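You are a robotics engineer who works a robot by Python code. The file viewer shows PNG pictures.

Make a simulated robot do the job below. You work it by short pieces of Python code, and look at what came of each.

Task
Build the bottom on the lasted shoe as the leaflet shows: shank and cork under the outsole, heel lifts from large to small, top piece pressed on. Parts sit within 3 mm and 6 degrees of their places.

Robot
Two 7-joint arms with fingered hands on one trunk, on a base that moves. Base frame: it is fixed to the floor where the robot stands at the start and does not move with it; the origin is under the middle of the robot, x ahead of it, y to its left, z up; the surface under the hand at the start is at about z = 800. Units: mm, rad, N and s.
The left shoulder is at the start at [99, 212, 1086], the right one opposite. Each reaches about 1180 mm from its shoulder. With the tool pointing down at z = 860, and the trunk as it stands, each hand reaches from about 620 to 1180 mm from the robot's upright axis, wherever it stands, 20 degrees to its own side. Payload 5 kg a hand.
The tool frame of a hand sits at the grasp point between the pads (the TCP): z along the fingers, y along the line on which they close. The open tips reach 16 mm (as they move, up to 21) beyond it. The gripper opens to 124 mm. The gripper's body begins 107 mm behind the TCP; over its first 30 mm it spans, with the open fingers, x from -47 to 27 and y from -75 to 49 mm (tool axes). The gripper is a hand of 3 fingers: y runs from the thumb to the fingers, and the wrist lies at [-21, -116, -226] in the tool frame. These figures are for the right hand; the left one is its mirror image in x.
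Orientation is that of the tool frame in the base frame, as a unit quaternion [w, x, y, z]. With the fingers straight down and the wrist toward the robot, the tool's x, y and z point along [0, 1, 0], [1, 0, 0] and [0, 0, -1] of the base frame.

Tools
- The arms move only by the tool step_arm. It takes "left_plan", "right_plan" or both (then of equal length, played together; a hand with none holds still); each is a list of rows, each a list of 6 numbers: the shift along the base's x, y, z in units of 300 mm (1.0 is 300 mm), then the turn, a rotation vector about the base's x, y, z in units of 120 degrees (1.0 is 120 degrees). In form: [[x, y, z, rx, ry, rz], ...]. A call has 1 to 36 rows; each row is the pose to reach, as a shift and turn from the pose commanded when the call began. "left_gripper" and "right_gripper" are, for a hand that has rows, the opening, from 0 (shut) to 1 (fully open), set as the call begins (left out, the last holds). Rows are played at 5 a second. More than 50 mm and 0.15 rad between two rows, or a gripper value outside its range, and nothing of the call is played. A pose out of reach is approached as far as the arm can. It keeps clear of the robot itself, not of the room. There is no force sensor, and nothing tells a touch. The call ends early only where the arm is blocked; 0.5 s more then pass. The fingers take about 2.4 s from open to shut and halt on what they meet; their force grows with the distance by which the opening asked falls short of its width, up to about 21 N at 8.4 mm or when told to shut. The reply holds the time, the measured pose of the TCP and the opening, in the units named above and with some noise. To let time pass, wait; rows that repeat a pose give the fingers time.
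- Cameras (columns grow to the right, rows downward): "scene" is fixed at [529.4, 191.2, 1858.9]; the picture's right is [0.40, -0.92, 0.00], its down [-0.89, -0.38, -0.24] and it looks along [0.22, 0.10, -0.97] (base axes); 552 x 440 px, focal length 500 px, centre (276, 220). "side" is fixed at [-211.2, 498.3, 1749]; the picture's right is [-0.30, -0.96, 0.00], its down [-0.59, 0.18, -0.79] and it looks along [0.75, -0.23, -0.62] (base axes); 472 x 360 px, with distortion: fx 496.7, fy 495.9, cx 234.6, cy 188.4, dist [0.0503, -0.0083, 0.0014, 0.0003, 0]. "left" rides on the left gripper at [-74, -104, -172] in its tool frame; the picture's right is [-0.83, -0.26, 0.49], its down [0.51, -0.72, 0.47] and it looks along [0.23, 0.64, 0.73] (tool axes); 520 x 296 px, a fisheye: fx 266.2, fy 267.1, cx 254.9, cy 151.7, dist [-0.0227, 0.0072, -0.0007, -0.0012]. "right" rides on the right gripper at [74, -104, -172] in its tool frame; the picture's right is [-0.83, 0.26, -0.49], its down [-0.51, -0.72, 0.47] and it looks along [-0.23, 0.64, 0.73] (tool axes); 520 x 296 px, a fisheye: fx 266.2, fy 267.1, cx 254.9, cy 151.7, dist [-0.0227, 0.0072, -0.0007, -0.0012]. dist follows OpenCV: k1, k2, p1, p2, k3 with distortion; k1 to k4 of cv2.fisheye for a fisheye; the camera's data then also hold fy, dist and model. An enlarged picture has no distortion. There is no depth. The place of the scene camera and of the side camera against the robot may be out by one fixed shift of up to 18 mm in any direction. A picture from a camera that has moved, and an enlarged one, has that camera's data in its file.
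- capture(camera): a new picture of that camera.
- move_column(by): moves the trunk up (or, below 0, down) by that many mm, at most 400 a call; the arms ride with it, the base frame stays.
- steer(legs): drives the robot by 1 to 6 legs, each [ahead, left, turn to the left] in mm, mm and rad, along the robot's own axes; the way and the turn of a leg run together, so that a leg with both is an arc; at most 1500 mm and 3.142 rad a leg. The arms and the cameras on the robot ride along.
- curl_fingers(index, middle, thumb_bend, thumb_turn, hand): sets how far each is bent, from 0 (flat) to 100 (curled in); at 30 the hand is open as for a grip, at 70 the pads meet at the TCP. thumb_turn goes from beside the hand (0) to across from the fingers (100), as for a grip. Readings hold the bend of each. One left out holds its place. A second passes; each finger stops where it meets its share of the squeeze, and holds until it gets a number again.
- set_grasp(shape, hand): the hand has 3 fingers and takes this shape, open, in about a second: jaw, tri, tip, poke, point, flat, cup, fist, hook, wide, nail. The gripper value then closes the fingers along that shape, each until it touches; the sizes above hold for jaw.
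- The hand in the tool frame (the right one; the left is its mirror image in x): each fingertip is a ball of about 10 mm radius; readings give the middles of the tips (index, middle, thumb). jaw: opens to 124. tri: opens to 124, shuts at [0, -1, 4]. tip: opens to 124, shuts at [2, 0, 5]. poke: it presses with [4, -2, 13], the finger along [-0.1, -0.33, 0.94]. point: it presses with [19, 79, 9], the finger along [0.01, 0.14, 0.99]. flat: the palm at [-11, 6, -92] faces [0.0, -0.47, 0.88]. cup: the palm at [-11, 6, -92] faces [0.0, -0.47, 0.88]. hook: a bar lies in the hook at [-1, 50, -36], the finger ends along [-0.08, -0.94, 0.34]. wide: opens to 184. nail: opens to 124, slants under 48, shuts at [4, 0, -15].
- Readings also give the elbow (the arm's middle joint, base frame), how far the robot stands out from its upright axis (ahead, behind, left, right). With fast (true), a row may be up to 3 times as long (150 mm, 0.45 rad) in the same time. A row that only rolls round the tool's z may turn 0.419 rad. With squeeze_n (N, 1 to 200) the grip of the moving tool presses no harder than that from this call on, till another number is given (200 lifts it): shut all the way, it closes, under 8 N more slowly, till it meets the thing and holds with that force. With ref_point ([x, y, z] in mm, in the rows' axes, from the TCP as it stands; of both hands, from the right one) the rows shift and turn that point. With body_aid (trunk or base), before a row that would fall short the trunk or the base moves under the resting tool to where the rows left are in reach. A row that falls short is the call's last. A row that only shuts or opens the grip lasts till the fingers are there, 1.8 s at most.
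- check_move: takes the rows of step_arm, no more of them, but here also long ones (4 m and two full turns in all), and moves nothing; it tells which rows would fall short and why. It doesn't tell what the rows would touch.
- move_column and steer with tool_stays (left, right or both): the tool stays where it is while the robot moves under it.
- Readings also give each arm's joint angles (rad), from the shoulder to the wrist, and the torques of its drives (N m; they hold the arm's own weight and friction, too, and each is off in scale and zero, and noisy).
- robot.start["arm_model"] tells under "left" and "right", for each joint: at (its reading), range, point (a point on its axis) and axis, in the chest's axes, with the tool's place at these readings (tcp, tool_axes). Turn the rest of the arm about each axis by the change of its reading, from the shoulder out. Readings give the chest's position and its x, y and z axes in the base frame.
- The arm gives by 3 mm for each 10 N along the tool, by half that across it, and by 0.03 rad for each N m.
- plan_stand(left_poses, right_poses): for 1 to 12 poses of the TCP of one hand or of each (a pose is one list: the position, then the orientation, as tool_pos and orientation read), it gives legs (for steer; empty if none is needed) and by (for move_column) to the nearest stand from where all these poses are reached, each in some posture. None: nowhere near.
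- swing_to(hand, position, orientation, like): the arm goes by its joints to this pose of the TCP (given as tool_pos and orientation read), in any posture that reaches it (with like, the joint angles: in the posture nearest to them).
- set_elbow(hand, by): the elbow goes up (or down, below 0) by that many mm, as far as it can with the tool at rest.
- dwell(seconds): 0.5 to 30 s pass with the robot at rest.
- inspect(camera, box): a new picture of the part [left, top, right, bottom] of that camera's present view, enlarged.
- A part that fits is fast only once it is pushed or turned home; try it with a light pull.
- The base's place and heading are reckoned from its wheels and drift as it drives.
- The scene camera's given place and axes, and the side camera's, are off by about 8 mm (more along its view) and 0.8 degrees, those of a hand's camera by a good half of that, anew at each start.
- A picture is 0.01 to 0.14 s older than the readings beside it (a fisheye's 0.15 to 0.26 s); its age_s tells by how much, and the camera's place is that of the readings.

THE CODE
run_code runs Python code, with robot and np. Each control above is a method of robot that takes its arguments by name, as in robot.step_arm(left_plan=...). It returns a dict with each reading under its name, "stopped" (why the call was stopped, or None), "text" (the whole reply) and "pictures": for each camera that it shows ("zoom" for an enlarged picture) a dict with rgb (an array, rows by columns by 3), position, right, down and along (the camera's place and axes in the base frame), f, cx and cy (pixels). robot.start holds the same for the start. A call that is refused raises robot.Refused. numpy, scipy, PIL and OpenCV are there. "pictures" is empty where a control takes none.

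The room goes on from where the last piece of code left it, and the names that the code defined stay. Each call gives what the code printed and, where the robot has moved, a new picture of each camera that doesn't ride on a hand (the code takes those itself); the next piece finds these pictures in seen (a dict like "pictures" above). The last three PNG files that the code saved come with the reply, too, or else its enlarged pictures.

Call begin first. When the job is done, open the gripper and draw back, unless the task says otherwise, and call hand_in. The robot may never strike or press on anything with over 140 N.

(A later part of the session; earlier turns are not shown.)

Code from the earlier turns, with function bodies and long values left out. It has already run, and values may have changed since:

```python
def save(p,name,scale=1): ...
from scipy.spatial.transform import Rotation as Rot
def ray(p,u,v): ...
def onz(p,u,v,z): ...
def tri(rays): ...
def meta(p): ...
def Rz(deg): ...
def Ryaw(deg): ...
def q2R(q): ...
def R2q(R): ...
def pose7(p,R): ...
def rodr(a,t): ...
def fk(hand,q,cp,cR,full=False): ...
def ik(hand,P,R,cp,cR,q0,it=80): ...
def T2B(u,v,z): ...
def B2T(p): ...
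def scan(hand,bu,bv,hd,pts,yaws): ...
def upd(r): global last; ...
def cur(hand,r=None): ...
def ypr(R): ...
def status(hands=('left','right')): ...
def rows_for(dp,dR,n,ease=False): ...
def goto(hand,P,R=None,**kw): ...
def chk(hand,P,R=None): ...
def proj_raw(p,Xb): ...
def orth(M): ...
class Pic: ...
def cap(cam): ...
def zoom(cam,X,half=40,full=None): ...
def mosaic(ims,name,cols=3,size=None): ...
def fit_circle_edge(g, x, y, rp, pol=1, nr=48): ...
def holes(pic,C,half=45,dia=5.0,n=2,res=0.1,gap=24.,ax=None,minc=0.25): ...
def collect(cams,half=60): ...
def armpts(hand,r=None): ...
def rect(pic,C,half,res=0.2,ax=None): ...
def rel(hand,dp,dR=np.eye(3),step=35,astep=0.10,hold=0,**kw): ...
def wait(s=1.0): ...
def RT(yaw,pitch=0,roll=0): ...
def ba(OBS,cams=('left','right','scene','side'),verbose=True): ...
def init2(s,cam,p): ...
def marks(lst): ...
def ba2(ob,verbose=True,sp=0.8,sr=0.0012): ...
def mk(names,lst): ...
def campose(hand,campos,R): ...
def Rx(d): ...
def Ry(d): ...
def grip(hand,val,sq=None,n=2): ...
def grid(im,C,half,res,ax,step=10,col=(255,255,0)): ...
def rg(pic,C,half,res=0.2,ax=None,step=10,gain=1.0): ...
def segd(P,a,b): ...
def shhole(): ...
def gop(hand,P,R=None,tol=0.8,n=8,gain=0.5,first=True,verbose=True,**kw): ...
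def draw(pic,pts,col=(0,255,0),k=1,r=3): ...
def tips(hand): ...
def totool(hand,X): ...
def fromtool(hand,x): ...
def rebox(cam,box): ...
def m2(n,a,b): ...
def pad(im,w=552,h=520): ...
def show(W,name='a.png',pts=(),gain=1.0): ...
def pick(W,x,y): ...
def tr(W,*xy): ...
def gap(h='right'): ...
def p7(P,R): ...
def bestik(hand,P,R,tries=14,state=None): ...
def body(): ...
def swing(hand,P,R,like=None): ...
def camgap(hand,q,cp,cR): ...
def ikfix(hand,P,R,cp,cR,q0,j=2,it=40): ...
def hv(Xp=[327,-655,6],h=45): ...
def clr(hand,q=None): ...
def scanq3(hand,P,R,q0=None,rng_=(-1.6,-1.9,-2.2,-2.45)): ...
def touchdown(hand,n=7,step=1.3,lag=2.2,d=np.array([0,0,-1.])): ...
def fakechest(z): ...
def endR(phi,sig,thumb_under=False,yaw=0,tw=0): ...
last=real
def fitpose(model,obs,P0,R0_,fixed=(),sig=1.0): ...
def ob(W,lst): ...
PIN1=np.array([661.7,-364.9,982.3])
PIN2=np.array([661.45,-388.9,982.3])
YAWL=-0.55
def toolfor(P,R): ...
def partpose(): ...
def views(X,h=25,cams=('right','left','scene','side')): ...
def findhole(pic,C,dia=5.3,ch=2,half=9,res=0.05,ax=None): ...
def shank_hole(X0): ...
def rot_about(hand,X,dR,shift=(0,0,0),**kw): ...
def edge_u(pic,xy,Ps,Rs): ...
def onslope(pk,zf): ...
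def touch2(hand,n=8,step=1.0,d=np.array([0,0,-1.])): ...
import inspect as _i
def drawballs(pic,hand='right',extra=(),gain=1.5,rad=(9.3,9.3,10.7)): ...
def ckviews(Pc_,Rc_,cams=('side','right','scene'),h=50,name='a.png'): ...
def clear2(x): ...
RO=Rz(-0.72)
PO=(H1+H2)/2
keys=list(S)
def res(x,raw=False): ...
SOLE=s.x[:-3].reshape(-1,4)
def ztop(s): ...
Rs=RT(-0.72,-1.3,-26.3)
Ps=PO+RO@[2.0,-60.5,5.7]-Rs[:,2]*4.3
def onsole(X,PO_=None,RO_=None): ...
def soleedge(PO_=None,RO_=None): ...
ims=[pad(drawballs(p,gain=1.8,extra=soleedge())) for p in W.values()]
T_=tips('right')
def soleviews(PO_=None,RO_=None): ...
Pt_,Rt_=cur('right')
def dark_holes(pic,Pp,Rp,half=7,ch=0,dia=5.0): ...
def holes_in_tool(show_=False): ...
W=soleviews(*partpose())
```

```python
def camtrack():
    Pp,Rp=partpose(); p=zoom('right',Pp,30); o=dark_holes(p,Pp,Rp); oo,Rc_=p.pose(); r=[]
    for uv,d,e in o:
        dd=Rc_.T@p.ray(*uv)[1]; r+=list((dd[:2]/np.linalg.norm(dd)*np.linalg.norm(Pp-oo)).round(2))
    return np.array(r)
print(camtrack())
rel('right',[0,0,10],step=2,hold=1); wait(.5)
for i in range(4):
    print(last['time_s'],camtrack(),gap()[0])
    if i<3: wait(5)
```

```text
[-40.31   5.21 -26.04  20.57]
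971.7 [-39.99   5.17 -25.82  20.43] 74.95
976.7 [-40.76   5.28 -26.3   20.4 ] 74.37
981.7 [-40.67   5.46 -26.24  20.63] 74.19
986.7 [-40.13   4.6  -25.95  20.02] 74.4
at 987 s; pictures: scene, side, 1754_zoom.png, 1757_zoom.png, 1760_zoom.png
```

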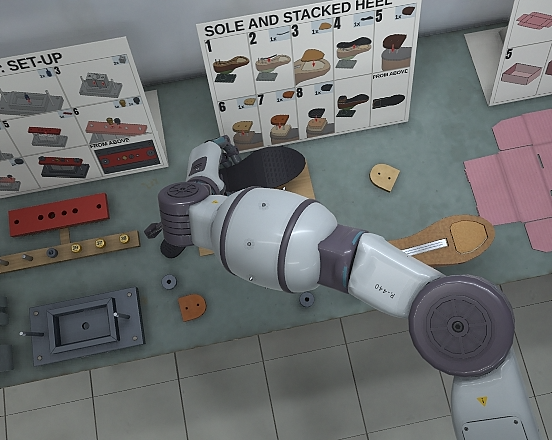

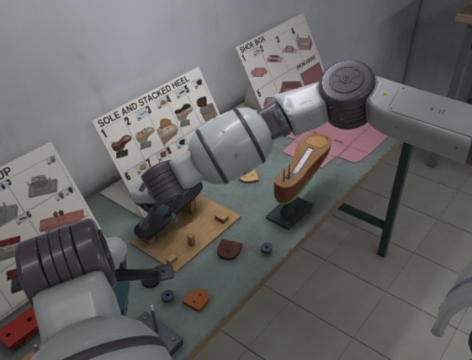

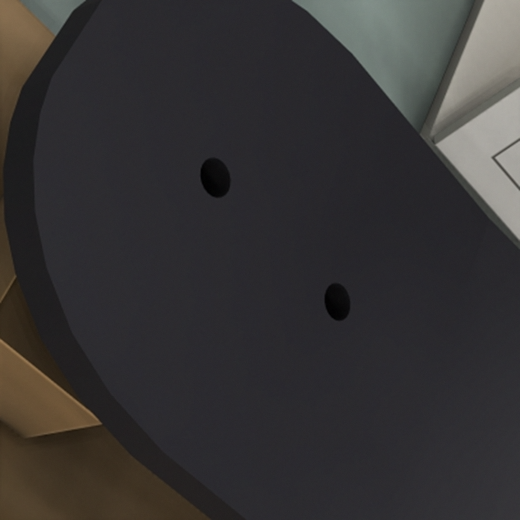

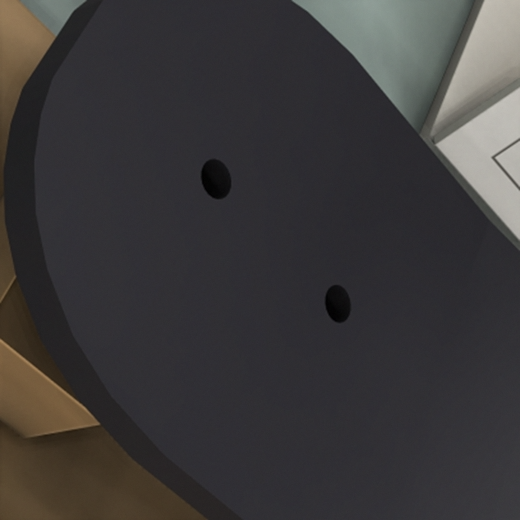

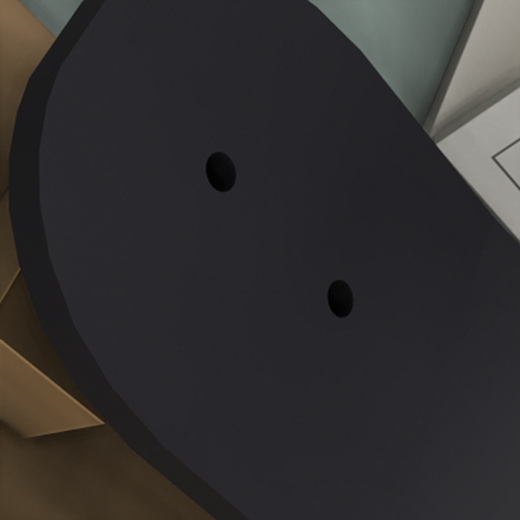

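```python
for i in range(12):
    wait(1); print(last['time_s'],camtrack(),gap()[1:],cur('right')[0])
W=soleviews(*partpose())
```

```text
987.7 [-39.87   5.56 -25.57  20.74] ([[8.1, 34.5, 4.8], [-16.2, 36.5, 5.2], [-0.4, -40.0, 3.1]], [54.0, 53.0, 54.0, 100.0]) [ 900.14 -144.4   853.8 ]
988.7 [-39.87   5.56 -25.57  20.73] ([[8.1, 34.5, 4.8], [-16.2, 36.5, 5.2], [-0.4, -40.0, 3.1]], [54.0, 53.0, 54.0, 100.0]) [ 900.14 -144.4   853.8 ]
989.7 [-39.87   5.56 -25.57  20.73] ([[8.1, 34.5, 4.8], [-16.2, 36.5, 5.2], [-0.4, -40.0, 3.1]], [54.0, 53.0, 54.0, 100.0]) [ 900.14 -144.4   853.8 ]
990.7 [-39.87   5.56 -25.57  20.74] ([[8.1, 34.5, 4.8], [-16.2, 36.5, 5.2], [-0.4, -40.0, 3.1]], [54.0, 53.0, 54.0, 100.0]) [ 900.14 -144.4   853.8 ]
991.7 [-39.87   5.56 -25.57  20.74] ([[8.1, 34.5, 4.8], [-16.2, 36.5, 5.2], [-0.4, -40.0, 3.1]], [54.0, 53.0, 54.0, 100.0]) [ 900.14 -144.4   853.8 ]
992.7 [-39.87   5.56 -25.57  20.74] ([[8.1, 34.5, 4.8], [-16.2, 36.5, 5.2], [-0.4, -40.0, 3.1]], [54.0, 53.0, 54.0, 100.0]) [ 900.14 -144.4   853.8 ]
993.7 [-39.91   5.58 -25.62  20.75] ([[8.1, 34.5, 4.8], [-16.2, 36.5, 5.2], [0.1, -39.9, 4.5]], [54.0, 53.0, 53.0, 100.0]) [ 900.14 -144.4   853.8 ]
994.7 [-39.92   5.65 -25.63  20.81] ([[8.1, 34.5, 4.8], [-16.2, 36.5, 5.2], [0.1, -39.9, 4.5]], [54.0, 53.0, 53.0, 100.0]) [ 900.14 -144.4   853.8 ]
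995.7 [-39.92   5.65 -25.63  20.81] ([[8.1, 34.5, 4.8], [-16.2, 36.5, 5.2], [0.1, -39.9, 4.5]], [54.0, 53.0, 53.0, 100.0]) [ 900.14 -144.4   853.8 ]
996.7 [-39.92   5.65 -25.63  20.81] ([[8.1, 34.5, 4.8], [-16.2, 36.5, 5.2], [0.1, -39.9, 4.5]], [54.0, 53.0, 53.0, 100.0]) [ 900.14 -144.4   853.8 ]
997.7 [-39.92   5.65 -25.63  20.81] ([[8.1, 34.5, 4.8], [-16.2, 36.5, 5.2], [0.1, -39.9, 4.5]], [54.0, 53.0, 53.0, 100.0]) [ 900.14 -144.4   853.8 ]
998.7 [-39.92   5.65 -25.63  20.81] ([[8.1, 34.5, 4.8], [-16.2, 36.5, 5.2], [0.1, -39.9, 4.5]], [54.0, 53.0, 53.0, 100.0]) [ 900.14 -144.4   853.8 ]
at 999 s; pictures: scene, side, a.png
```

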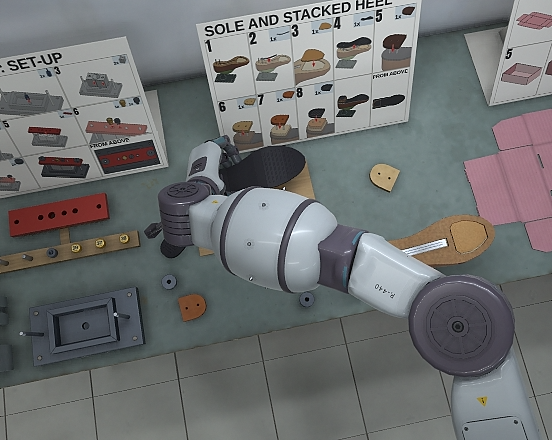

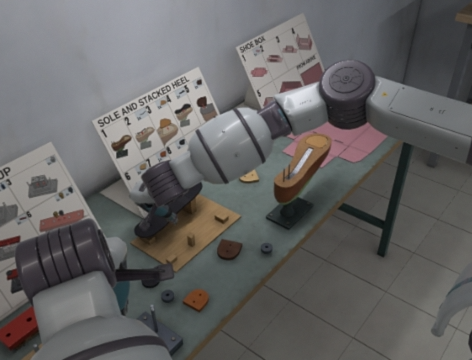

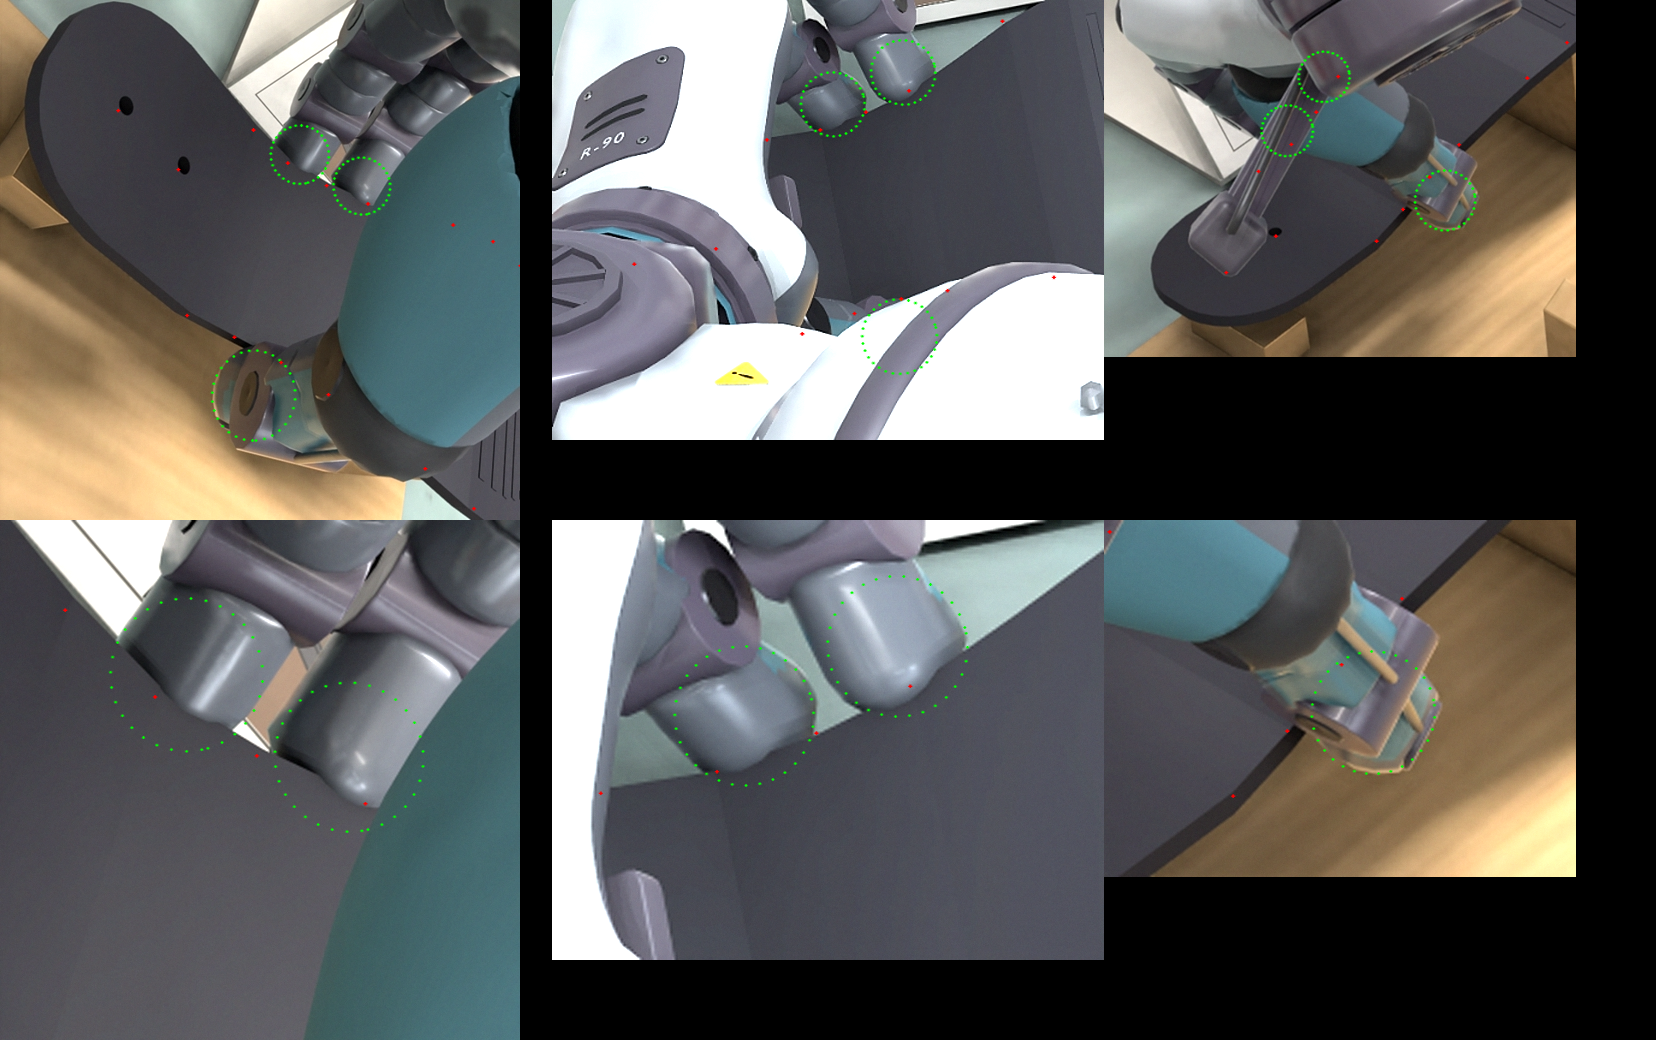

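```python
rel('right',[-15,0,60],step=12)
rel('right',[-70,0,140],step=20); print(camtrack(),gap()[0])
PM=(PIN1+PIN2)/2; RL=Rz(YAWL)
Pt2,Rt2=toolfor(PM+[0,0,60],RL); goto('right',Pt2,Rt2,step=18); wait(.5); print(camtrack(),gap()[0])
Pt2,Rt2=toolfor(PM+[0,0,28],RL); gop('right',Pt2,Rt2,n=2,step=10); print(camtrack(),gap()[0],clr('right'),last['right_joint angles'])
W=views(PM+[0,-15,5],60,cams=('right','scene','side'))
mosaic([pad(drawballs(p,gain=1.6,extra=soleedge(*partpose())+[PIN1,PIN2])) for p in W.values()],'a.png',3)
```

```text
[-39.74   5.52 -25.49  20.95] 74.42
[-38.21   3.89 -24.62  19.51] 74.94
it 1 err [ 1.1  0.9 -0.7] [-0.2  -0.04  0.1 ]
[-38.12   3.91 -24.53  19.6 ] 74.94 {'fore': 214, 'drum': 158, 'hand': 80, 'cam': 180} [2.539, 0.874, -2.019, 2.161, 0.972, -1.518, 1.175]
at 1011 s; pictures: scene, side, a.png
```

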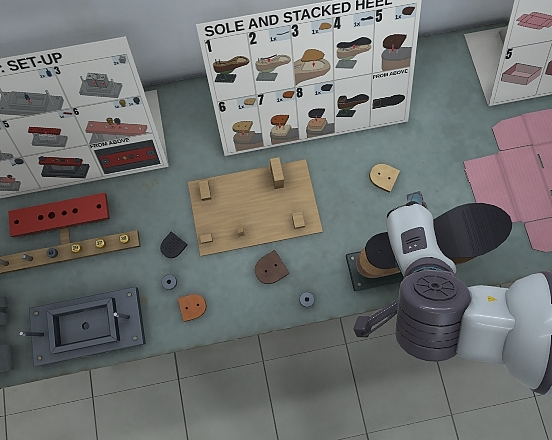

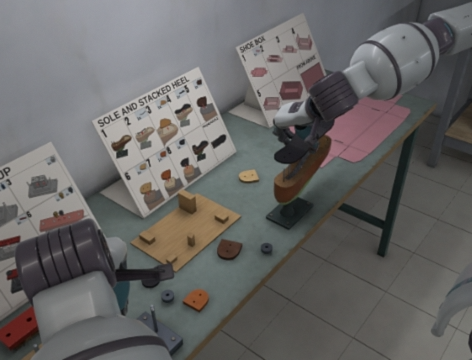

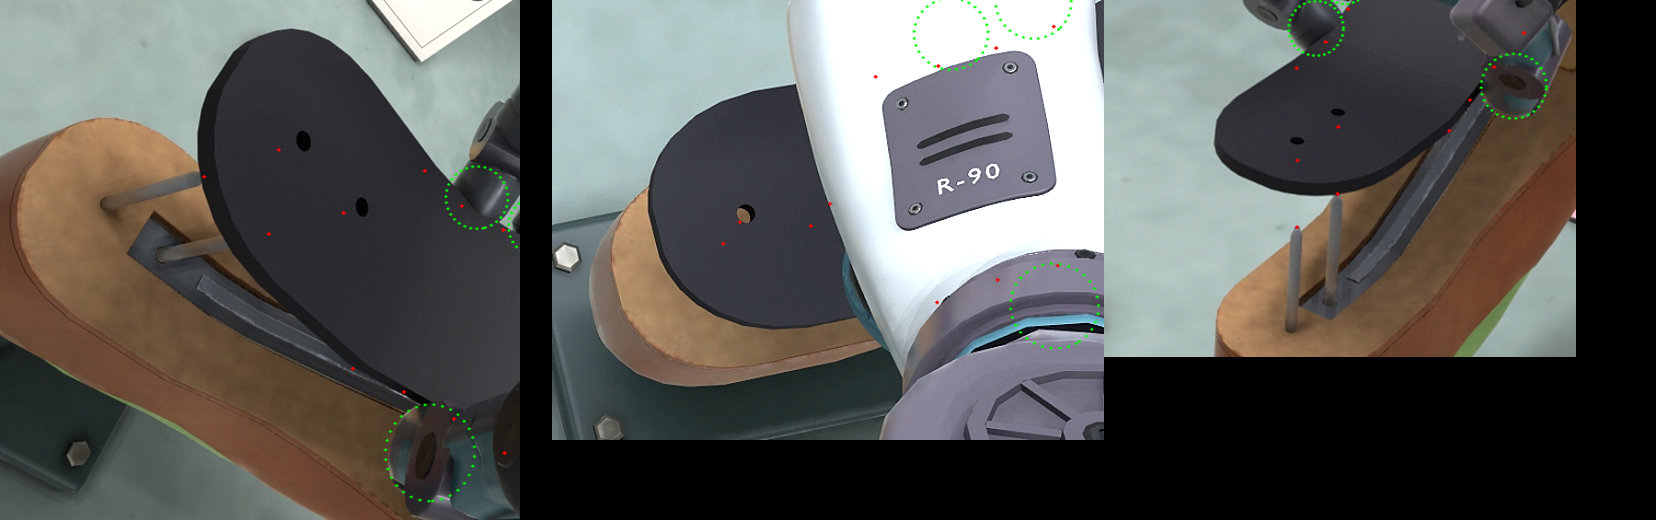

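```python
Pp,Rp=partpose()
W=views(Pp+[0,0,6],26,cams=('right','scene','side'))
W['sc2']=zoom('scene',Pp+Rp@[0,-160,28],60); W['sd2']=zoom('side',Pp+Rp@[0,-140,25],70); W['r2']=zoom('right',Pp+Rp@[0,-160,28],70)
show(W,gain=1.7)
```

```text
at 1011 s; pictures: a.png
```

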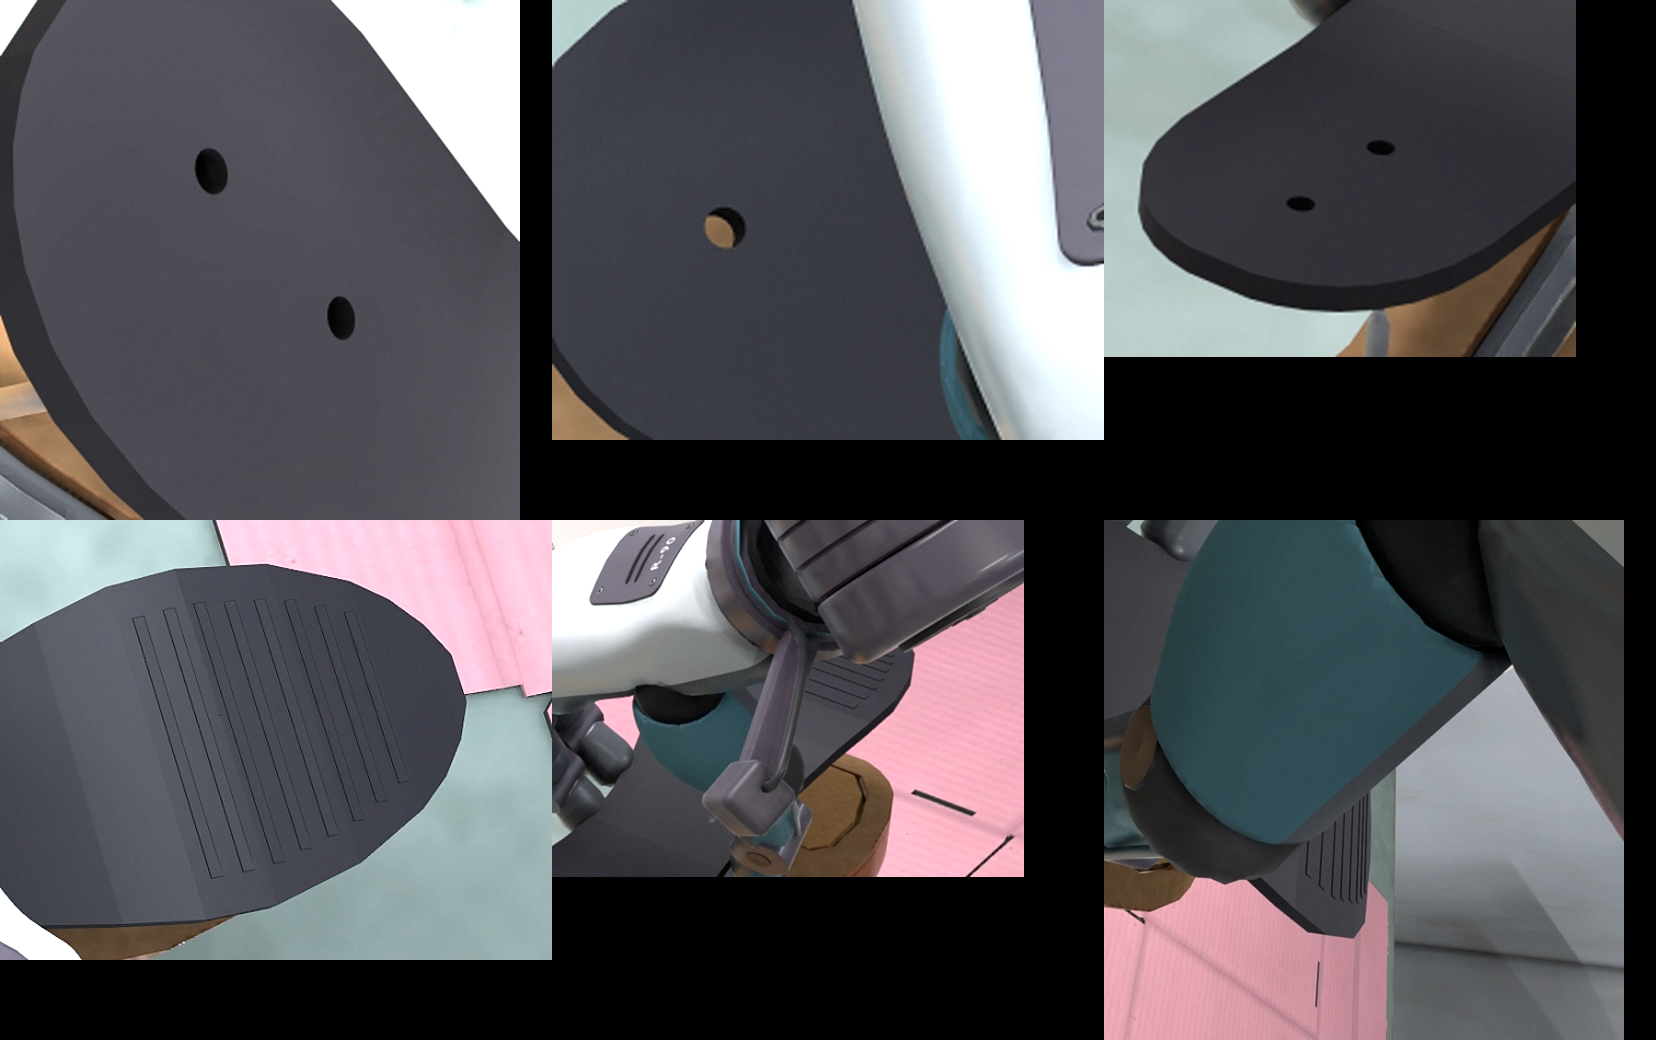

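```python
SM={'h1':[0,12,0],'h2':[0,-12,0]}
for k,(s,z,wf,wn) in zip(keys,SOLE): SM[k+'f']=[wf,s,ztop(s)]; SM[k+'n']=[wn,s,ztop(s)]
obs=ob(W,[('h1',211,171),('h2',341,317.5),('h1',724.5,227),('h1',1300.5,203.5),('h2',1380.5,147.5),('Ff',35,625),('Fn',122,923),('Gf',105,587),('Gn',201,920),('Hf',176,568),('Hn',272,905)])
Pf,Rf=fitpose(SM,obs,Pp,Rp)
print(Pf+Rf@SM['h1'],Pf+Rf@SM['h2'])
print(tr(W,(211,171),(724.5,227),(1300.5,203.5)),tr(W,(724.5,227),(1300.5,203.5)))
Pt_,Rt_=cur('right'); inP=Rt_.T@(Pf-Pt_); inR=Rt_.T@Rf
print([onsole(t,Pf,Rf) for t in tips('right')])
show(W,pts=[Pf+Rf@np.array(v) for v in SM.values()],gain=1.7)
```

```text
fit P [ 663.48 -376.64 1015.47] yaw,pitch,roll [-0.3  -2.58  5.76] maxres 1.17 {'right': array([ 0. , -0.4, -0.3])}
[ 663.49 -364.7  1016.68] [ 663.48 -388.58 1014.27]
(array([ 663.55, -364.28, 1016.6 ]), array([0.06, 0.04, 0.04])) (array([ 663.55, -364.32, 1016.53]), array([0.01, 0.01]))
[array([ 35.5, -53.4,  -2.2]), array([ 37.9, -72.2,   0.5]), array([-38.9, -58. ,   3.8])]
at 1011 s; pictures: a.png
```

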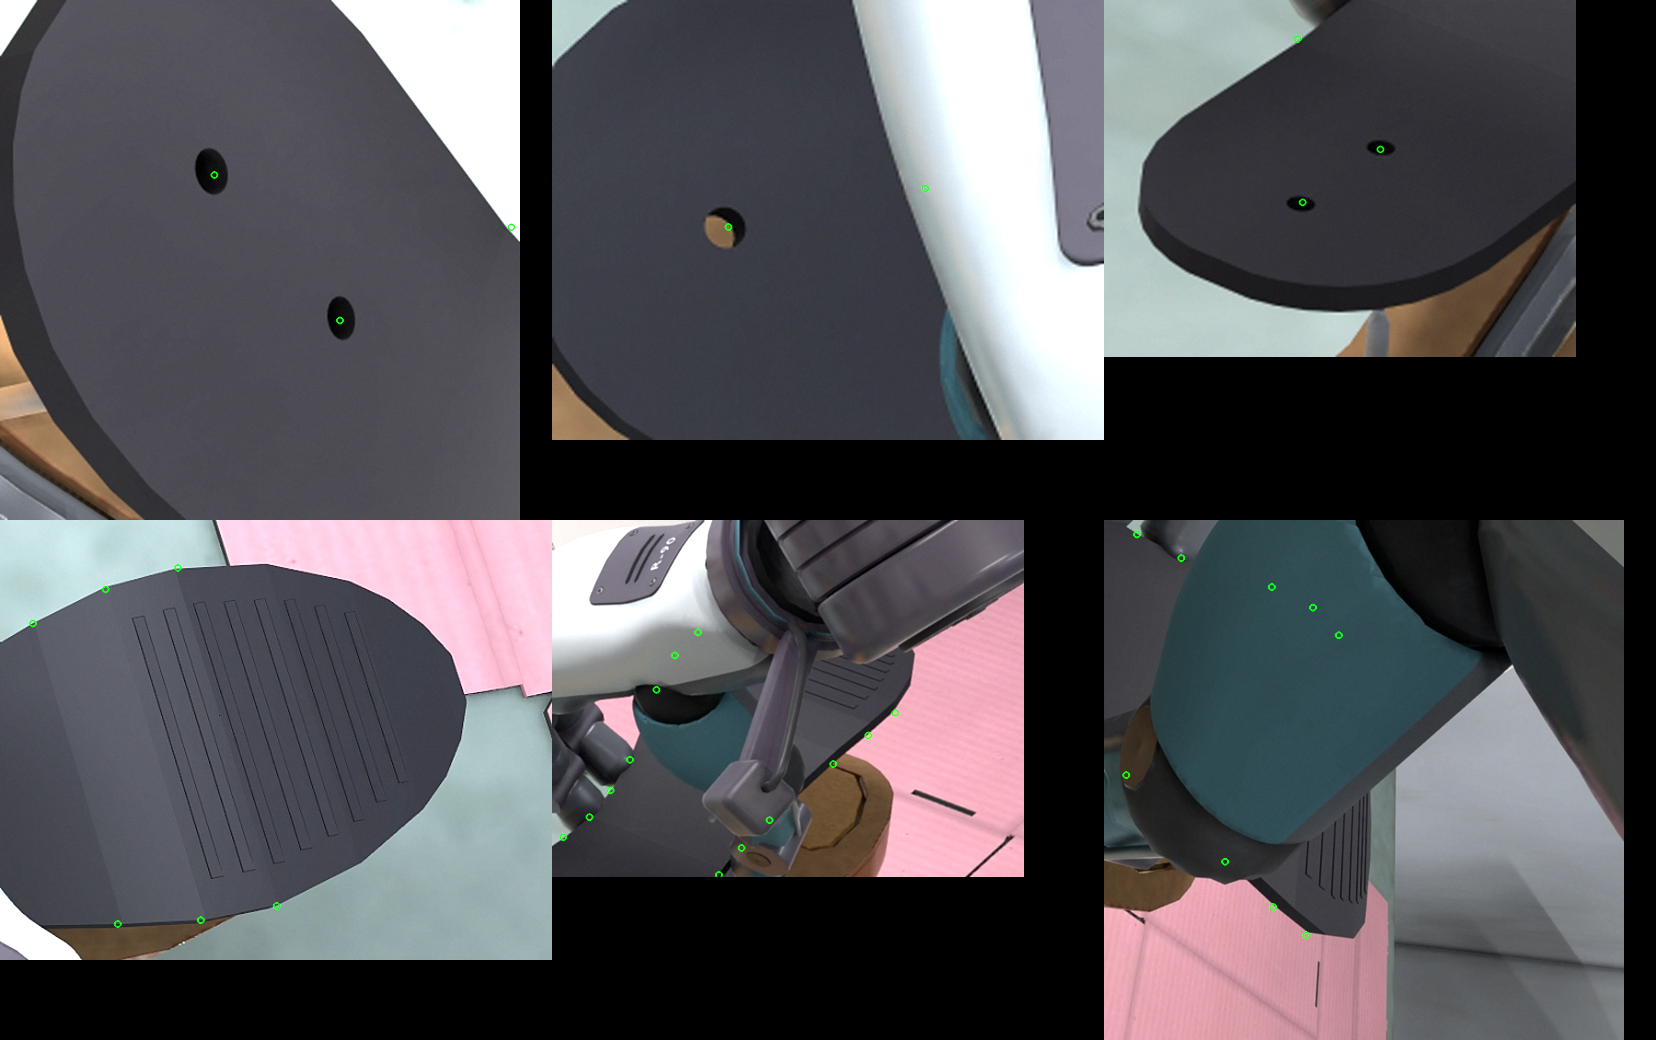

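```python
Rf=Rot.from_euler('ZYX',[-0.3,-1.4,5.76],degrees=True).as_matrix(); Pf=Pf+[0.05,0.3,0]
Pt_,Rt_=cur('right'); inP=Rt_.T@(Pf-Pt_); inR=Rt_.T@Rf
Rtg=Rot.from_euler('ZYX',[YAWL,-0.3,2.0],degrees=True).as_matrix()
Pt2,Rt2=toolfor(PM+[0,0,11],Rtg); gop('right',Pt2,Rt2,n=2,step=4,astep=0.015); print(camtrack(),gap()[0])
Pp,Rp=partpose(); print(Pp)
W=views(Pp+[0,0,-5],26,cams=('right','scene','side'))
W['sc2']=zoom('scene',Pp+Rp@[0,-160,28],60)
show(W,pts=[Pp+Rp@np.array(v) for v in SM.values()]+[PIN1,PIN2],gain=1.7)
```

```text
it 1 err [-0.34 -0.25 -0.19] [ 0.08 -0.09 -0.2 ]
[-38.     4.1  -24.46  19.55] 75.62
[ 661.45 -377.14  993.2 ]
at 1015 s; pictures: scene, side, a.png
```

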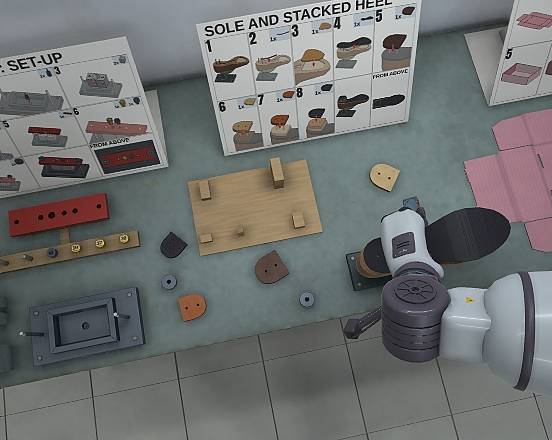

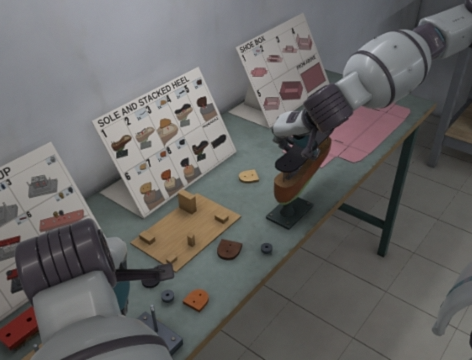

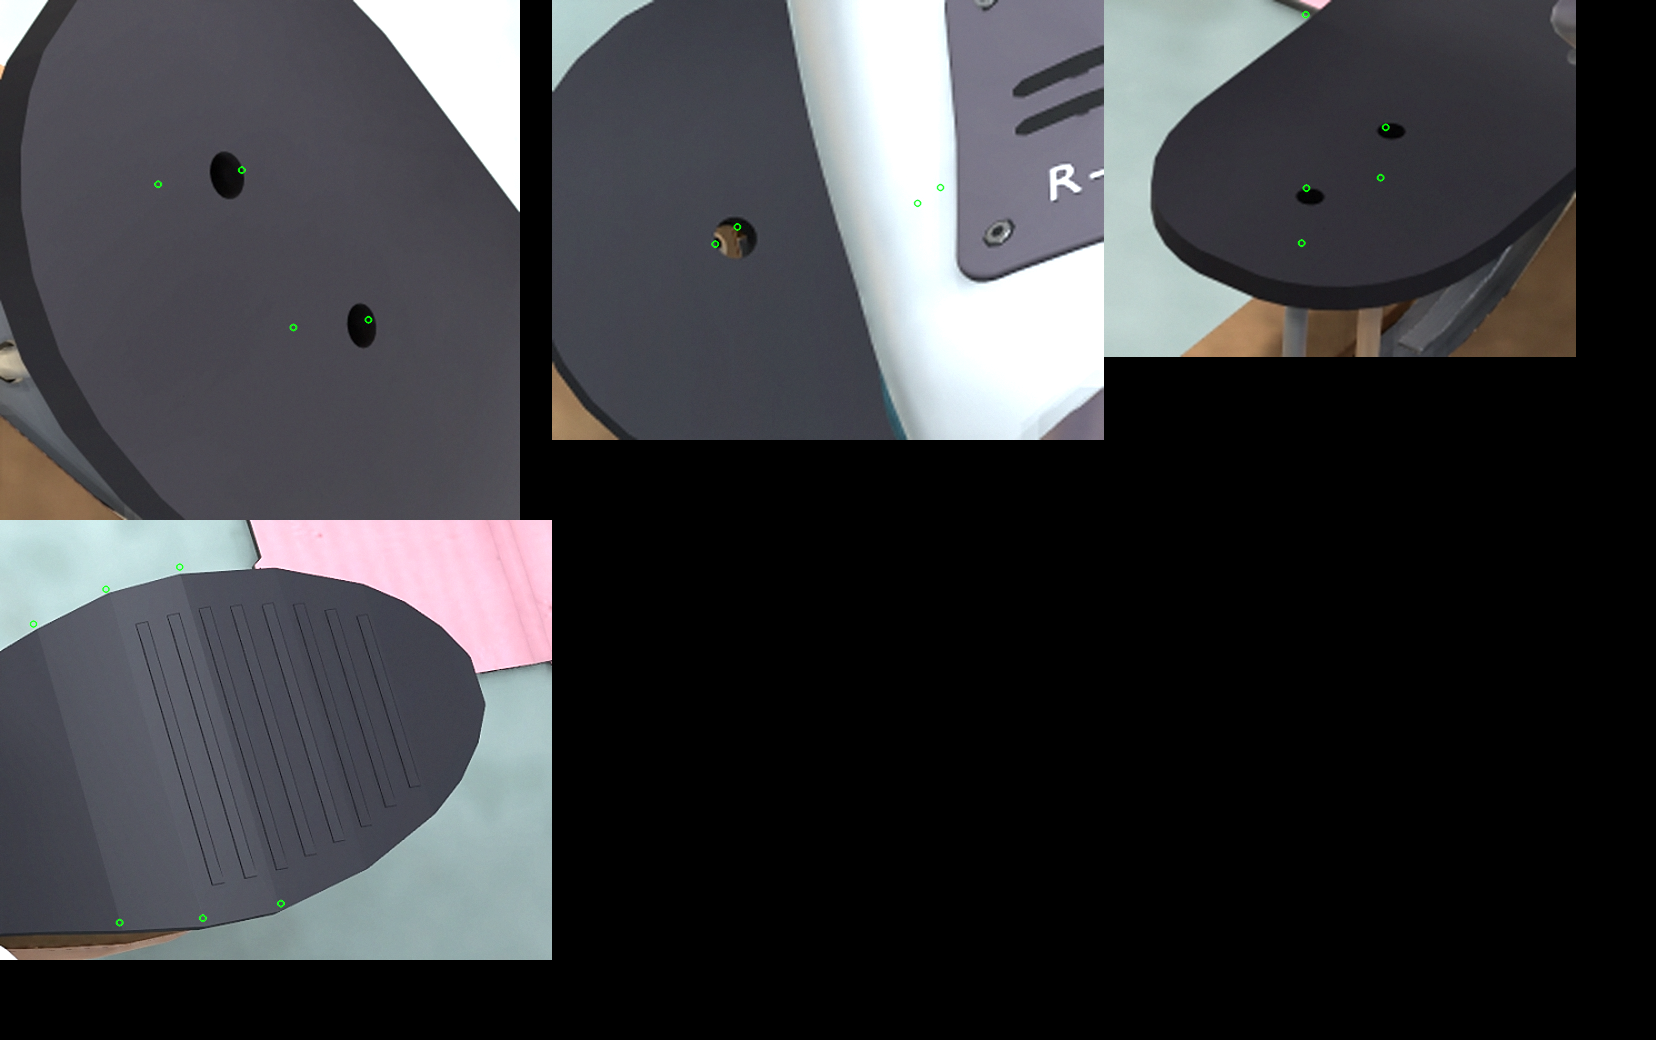

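```python
obs=ob(W,[('h1',227,175),('h2',362,325.5),('h1',735,237.5),('h1',1310,196),('h2',1390.7,130.7),('Ff',38,628),('Fn',123,930),('Gf',109,593),('Gn',202,927),('Hf',180,574),('Hn',277,911)])
Pf,Rf=fitpose(SM,obs,Pp,Rp)
X1=tr(W,(735,237.5),(1310,196)); print(X1, X1[0]-PIN1)
X2=W['side'].onz(1390.7-1104+.5,130.7+.5,X1[0][2]-24*np.sin(np.radians(1.5))); print(X2-PIN2)
print(Pf+Rf@SM['h1']-PIN1,Pf+Rf@SM['h2']-PIN2)
```

```text
fit P [ 660.37 -377.12  992.45] yaw,pitch,roll [-0.53 -2.59  1.75] maxres 1.07 {'right': array([ 0.1, -0.6, -0.4])}
(array([ 660.56, -364.89,  992.51]), array([0.01, 0.01])) [-1.14  0.01 10.21]
[-0.88 -0.92  9.58]
[-1.23 -0.23 10.52] [-1.17 -0.21  9.78]
at 1015 s; pictures: none, as the robot has not moved
```

```python
Rf=Rot.from_euler('ZYX',[-0.53,-1.5,1.75],degrees=True).as_matrix(); Pf=np.array([660.45,-377.0,992.2])
Pt_,Rt_=cur('right'); inP=Rt_.T@(Pf-Pt_); inR=Rt_.T@Rf
rel('right',[1.1,0.15,-2.5],hold=1); wait(.6)
Pp,Rp=partpose(); print(Pp,camtrack())
W=views(Pp+[0,0,-3],22,cams=('right','scene','side'))
show(W,pts=[np.r_[PIN1[:2],Pp[2]+.35],np.r_[PIN2[:2],Pp[2]-.35]],gain=1.7)
```

```text
[ 661.29 -377.08  990.44] [-37.84   4.1  -24.34  19.51]
at 1017 s; pictures: scene, side, a.png
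```

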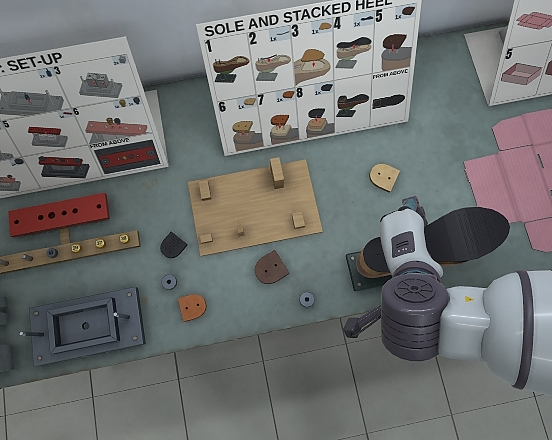

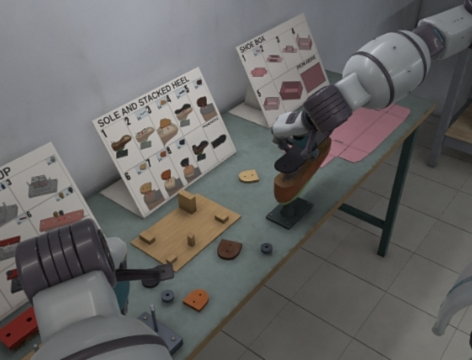

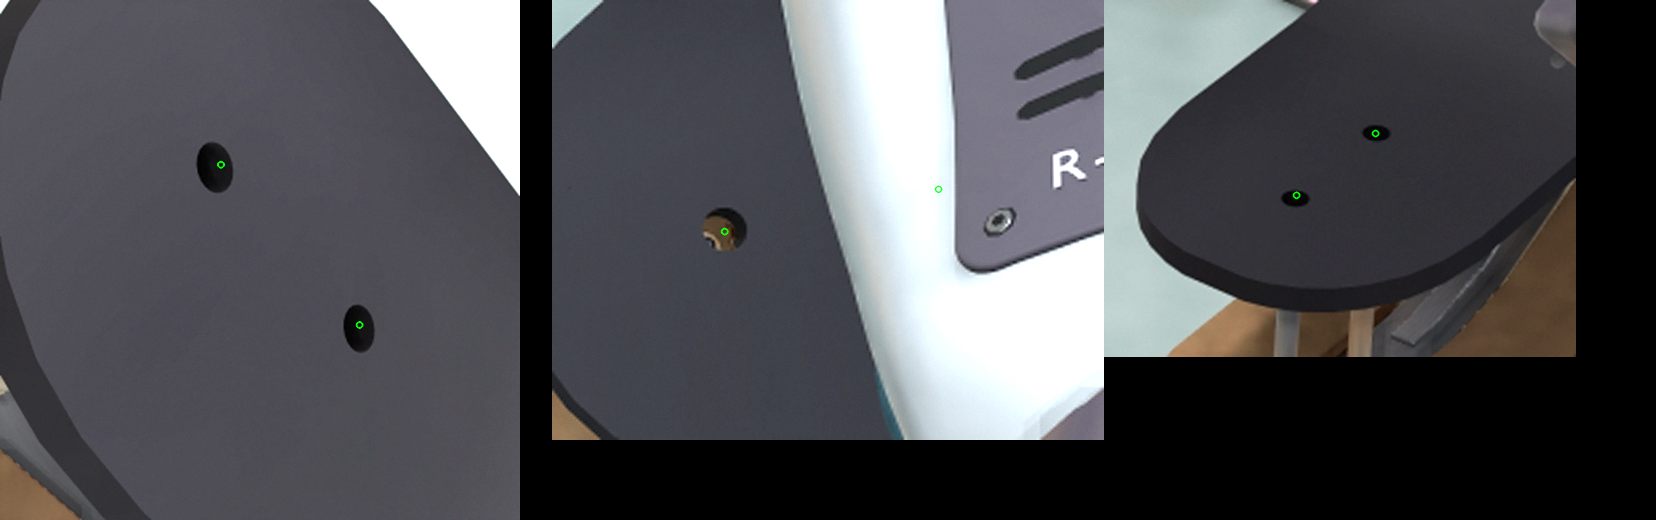

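```python
rel('right',[0,0,-11],step=1.5,hold=1); wait(.6)
Pp,Rp=partpose(); print(Pp,camtrack(),gap())
W=views(Pp+[0,0,-3],26,cams=('right','scene','side'))
show(W,pts=[np.r_[PIN1[:2],Pp[2]+.35],np.r_[PIN2[:2],Pp[2]-.35]],gain=1.7)
```

```text
[ 660.56 -377.94  979.65] [-35.05   3.83 -21.84  22.41] (75.62, [[8.8, 34.6, 5.0], [-14.6, 35.8, 4.2], [0.2, -40.5, 3.0]], [54.0, 53.0, 54.0, 100.0])
at 1019 s; pictures: scene, side, a.png
```

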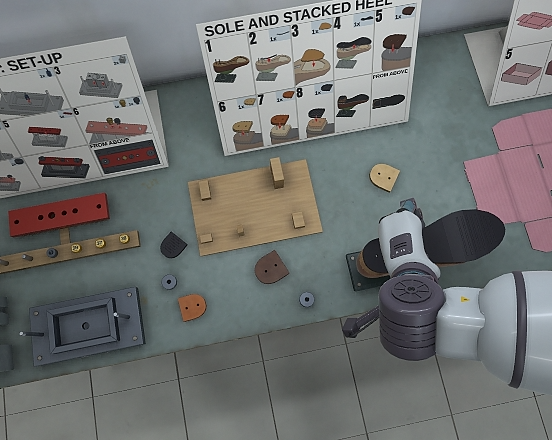

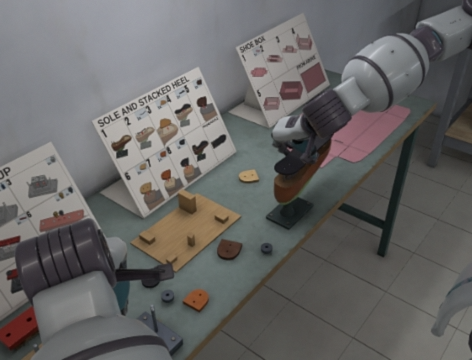

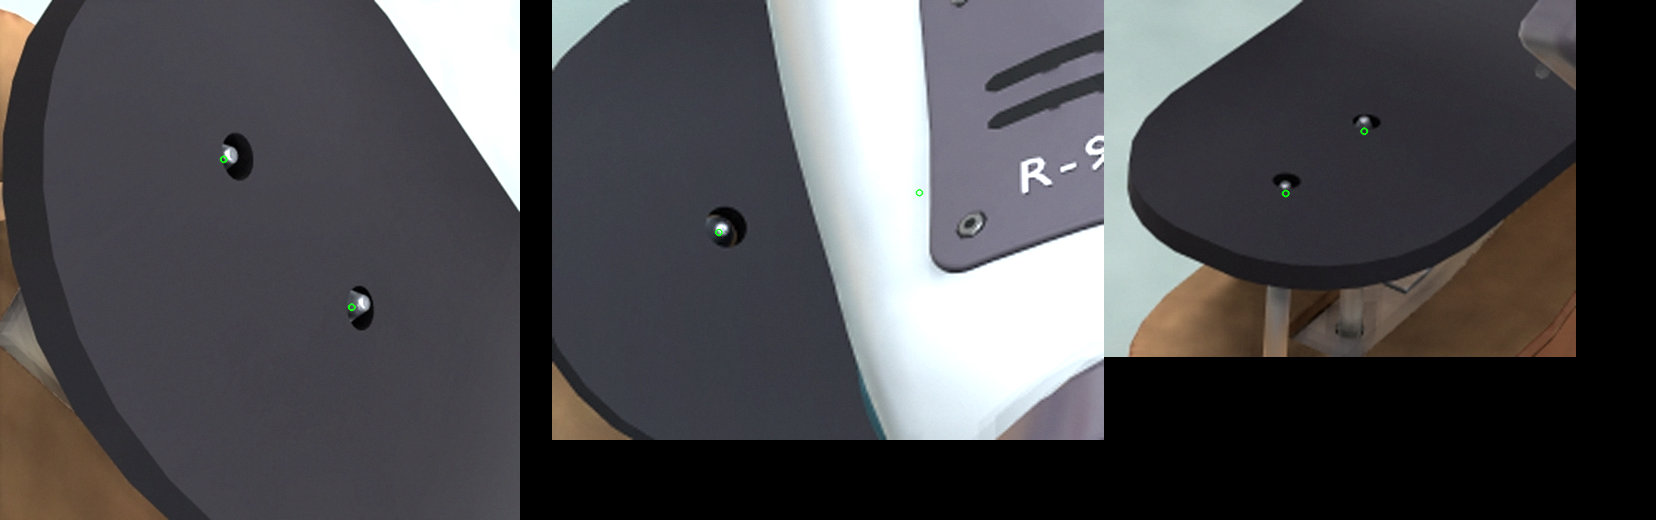

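```python
W['sc2']=zoom('scene',Pp+Rp@[0,-160,28],60); W['sd2']=zoom('side',Pp+Rp@[0,-90,5],80); W['r2']=zoom('right',Pp+Rp@[0,-65,5],60)
show(W,pts=[Pp+Rp@np.array(v) for v in SM.values()],gain=1.7)
```

```text
at 1019 s; pictures: a.png
```

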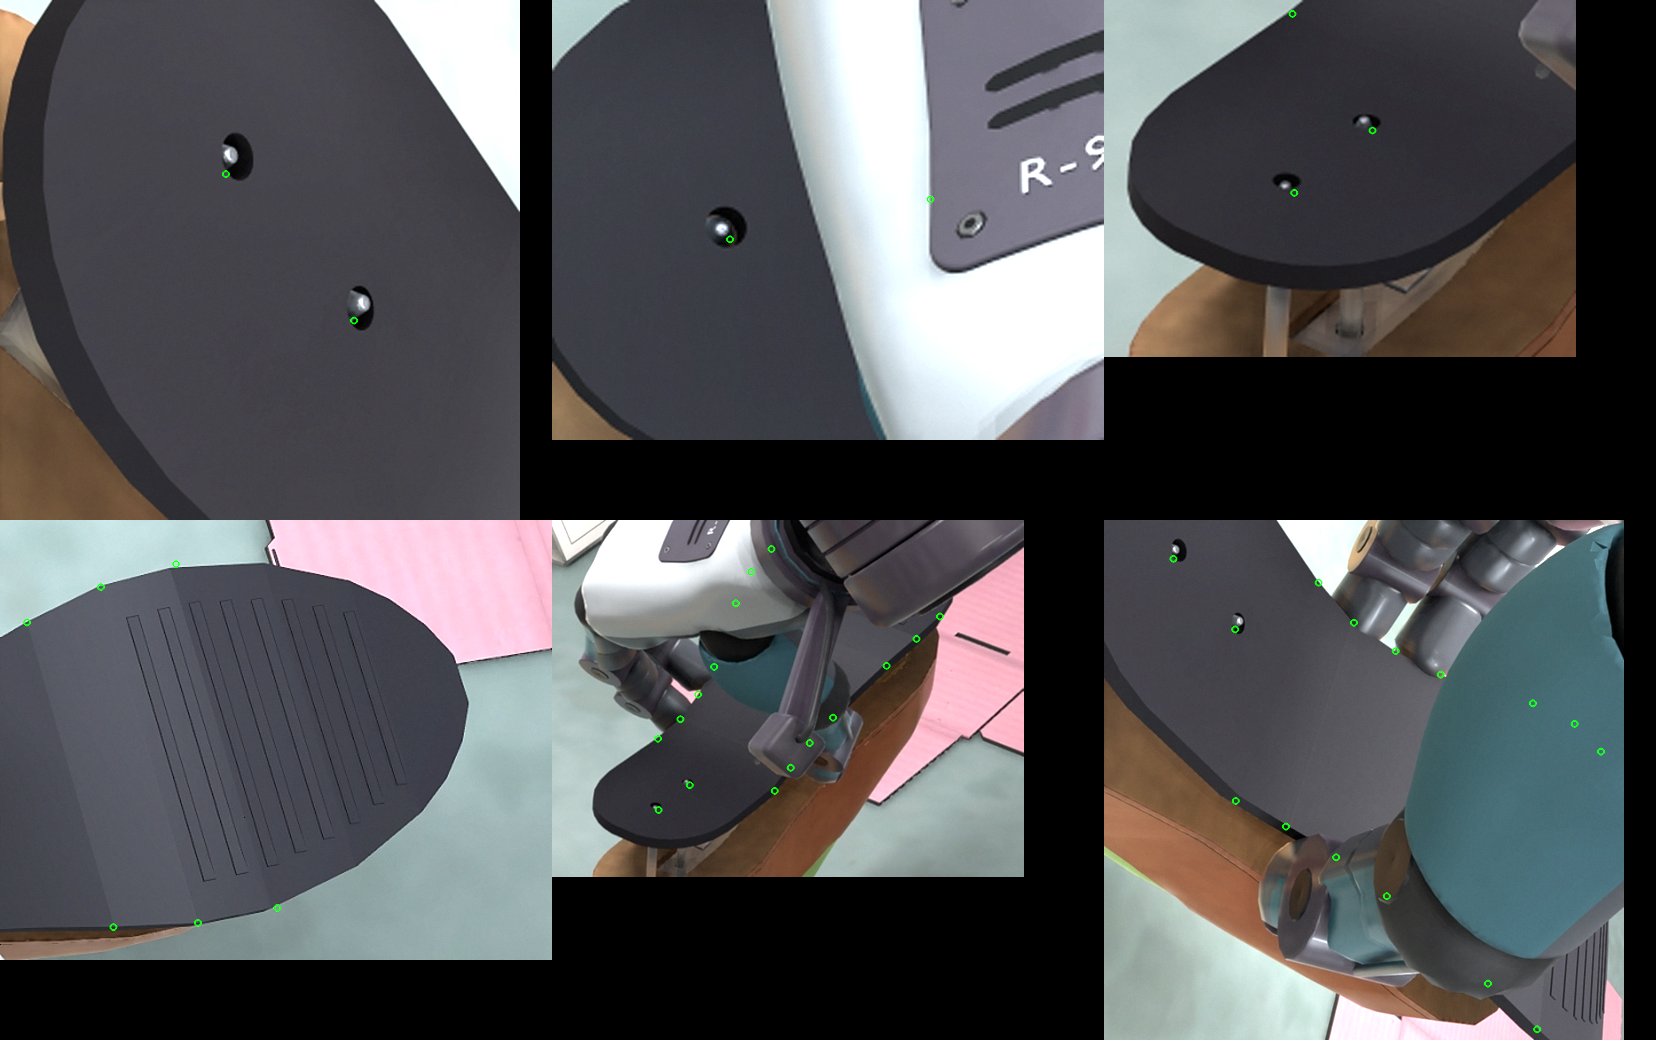

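```python
obs=ob(W,[('h1',236.5,156.5),('h2',360,307.5),('h1',725.5,227),('h1',1286.5,181),('h2',1366.5,122),('Ff',29,623),('Fn',113,927),('Gf',102,587),('Gn',195,923),('Hf',174,568),('Hn',270,907),('Bn',1290,822),('An',1240,797)])
Pf,Rf=fitpose(SM,obs,Pp,Rp)
Pt_,Rt_=cur('right'); inP=Rt_.T@(Pf-Pt_); inR=Rt_.T@Rf
rot_about('right',Pf,Rx(-3.5),shift=[0.3,0.5,-5],step=1.0,hold=1); wait(.5)
rel('right',[0,0,-8],step=1.5,hold=1); wait(.6)
Pp,Rp=partpose(); print(Pp,Rot.from_matrix(Rp).as_euler('ZYX',degrees=True),gap())
def sv():
    Pp,Rp=partpose()
    W=views(Pp+[0,0,-3],30,cams=('right','scene','side'))
    W['sc2']=zoom('scene',Pp+Rp@[0,-160,28],60); W['sd2']=zoom('side',Pp+Rp@[0,-90,5],80); W['r2']=zoom('right',Pp+Rp@[0,-65,5],60)
    show(W,pts=[Pp+Rp@np.array(v) for v in SM.values()],gain=1.7); return W
W=sv()
```

```text
fit P [ 661.6  -377.32  981.5 ] yaw,pitch,roll [-1.46  0.21  2.89] maxres 1.15 {'right': array([ 0.4, -0.6, -0.2])}
[ 661.88 -376.55  967.7 ] [-1.37  0.27 -0.79] (74.7, [[8.8, 34.6, 5.0], [-15.8, 35.7, 5.1], [1.1, -39.7, 4.7]], [54.0, 53.0, 53.0, 100.0])
at 1023 s; pictures: scene, side, a.png
```

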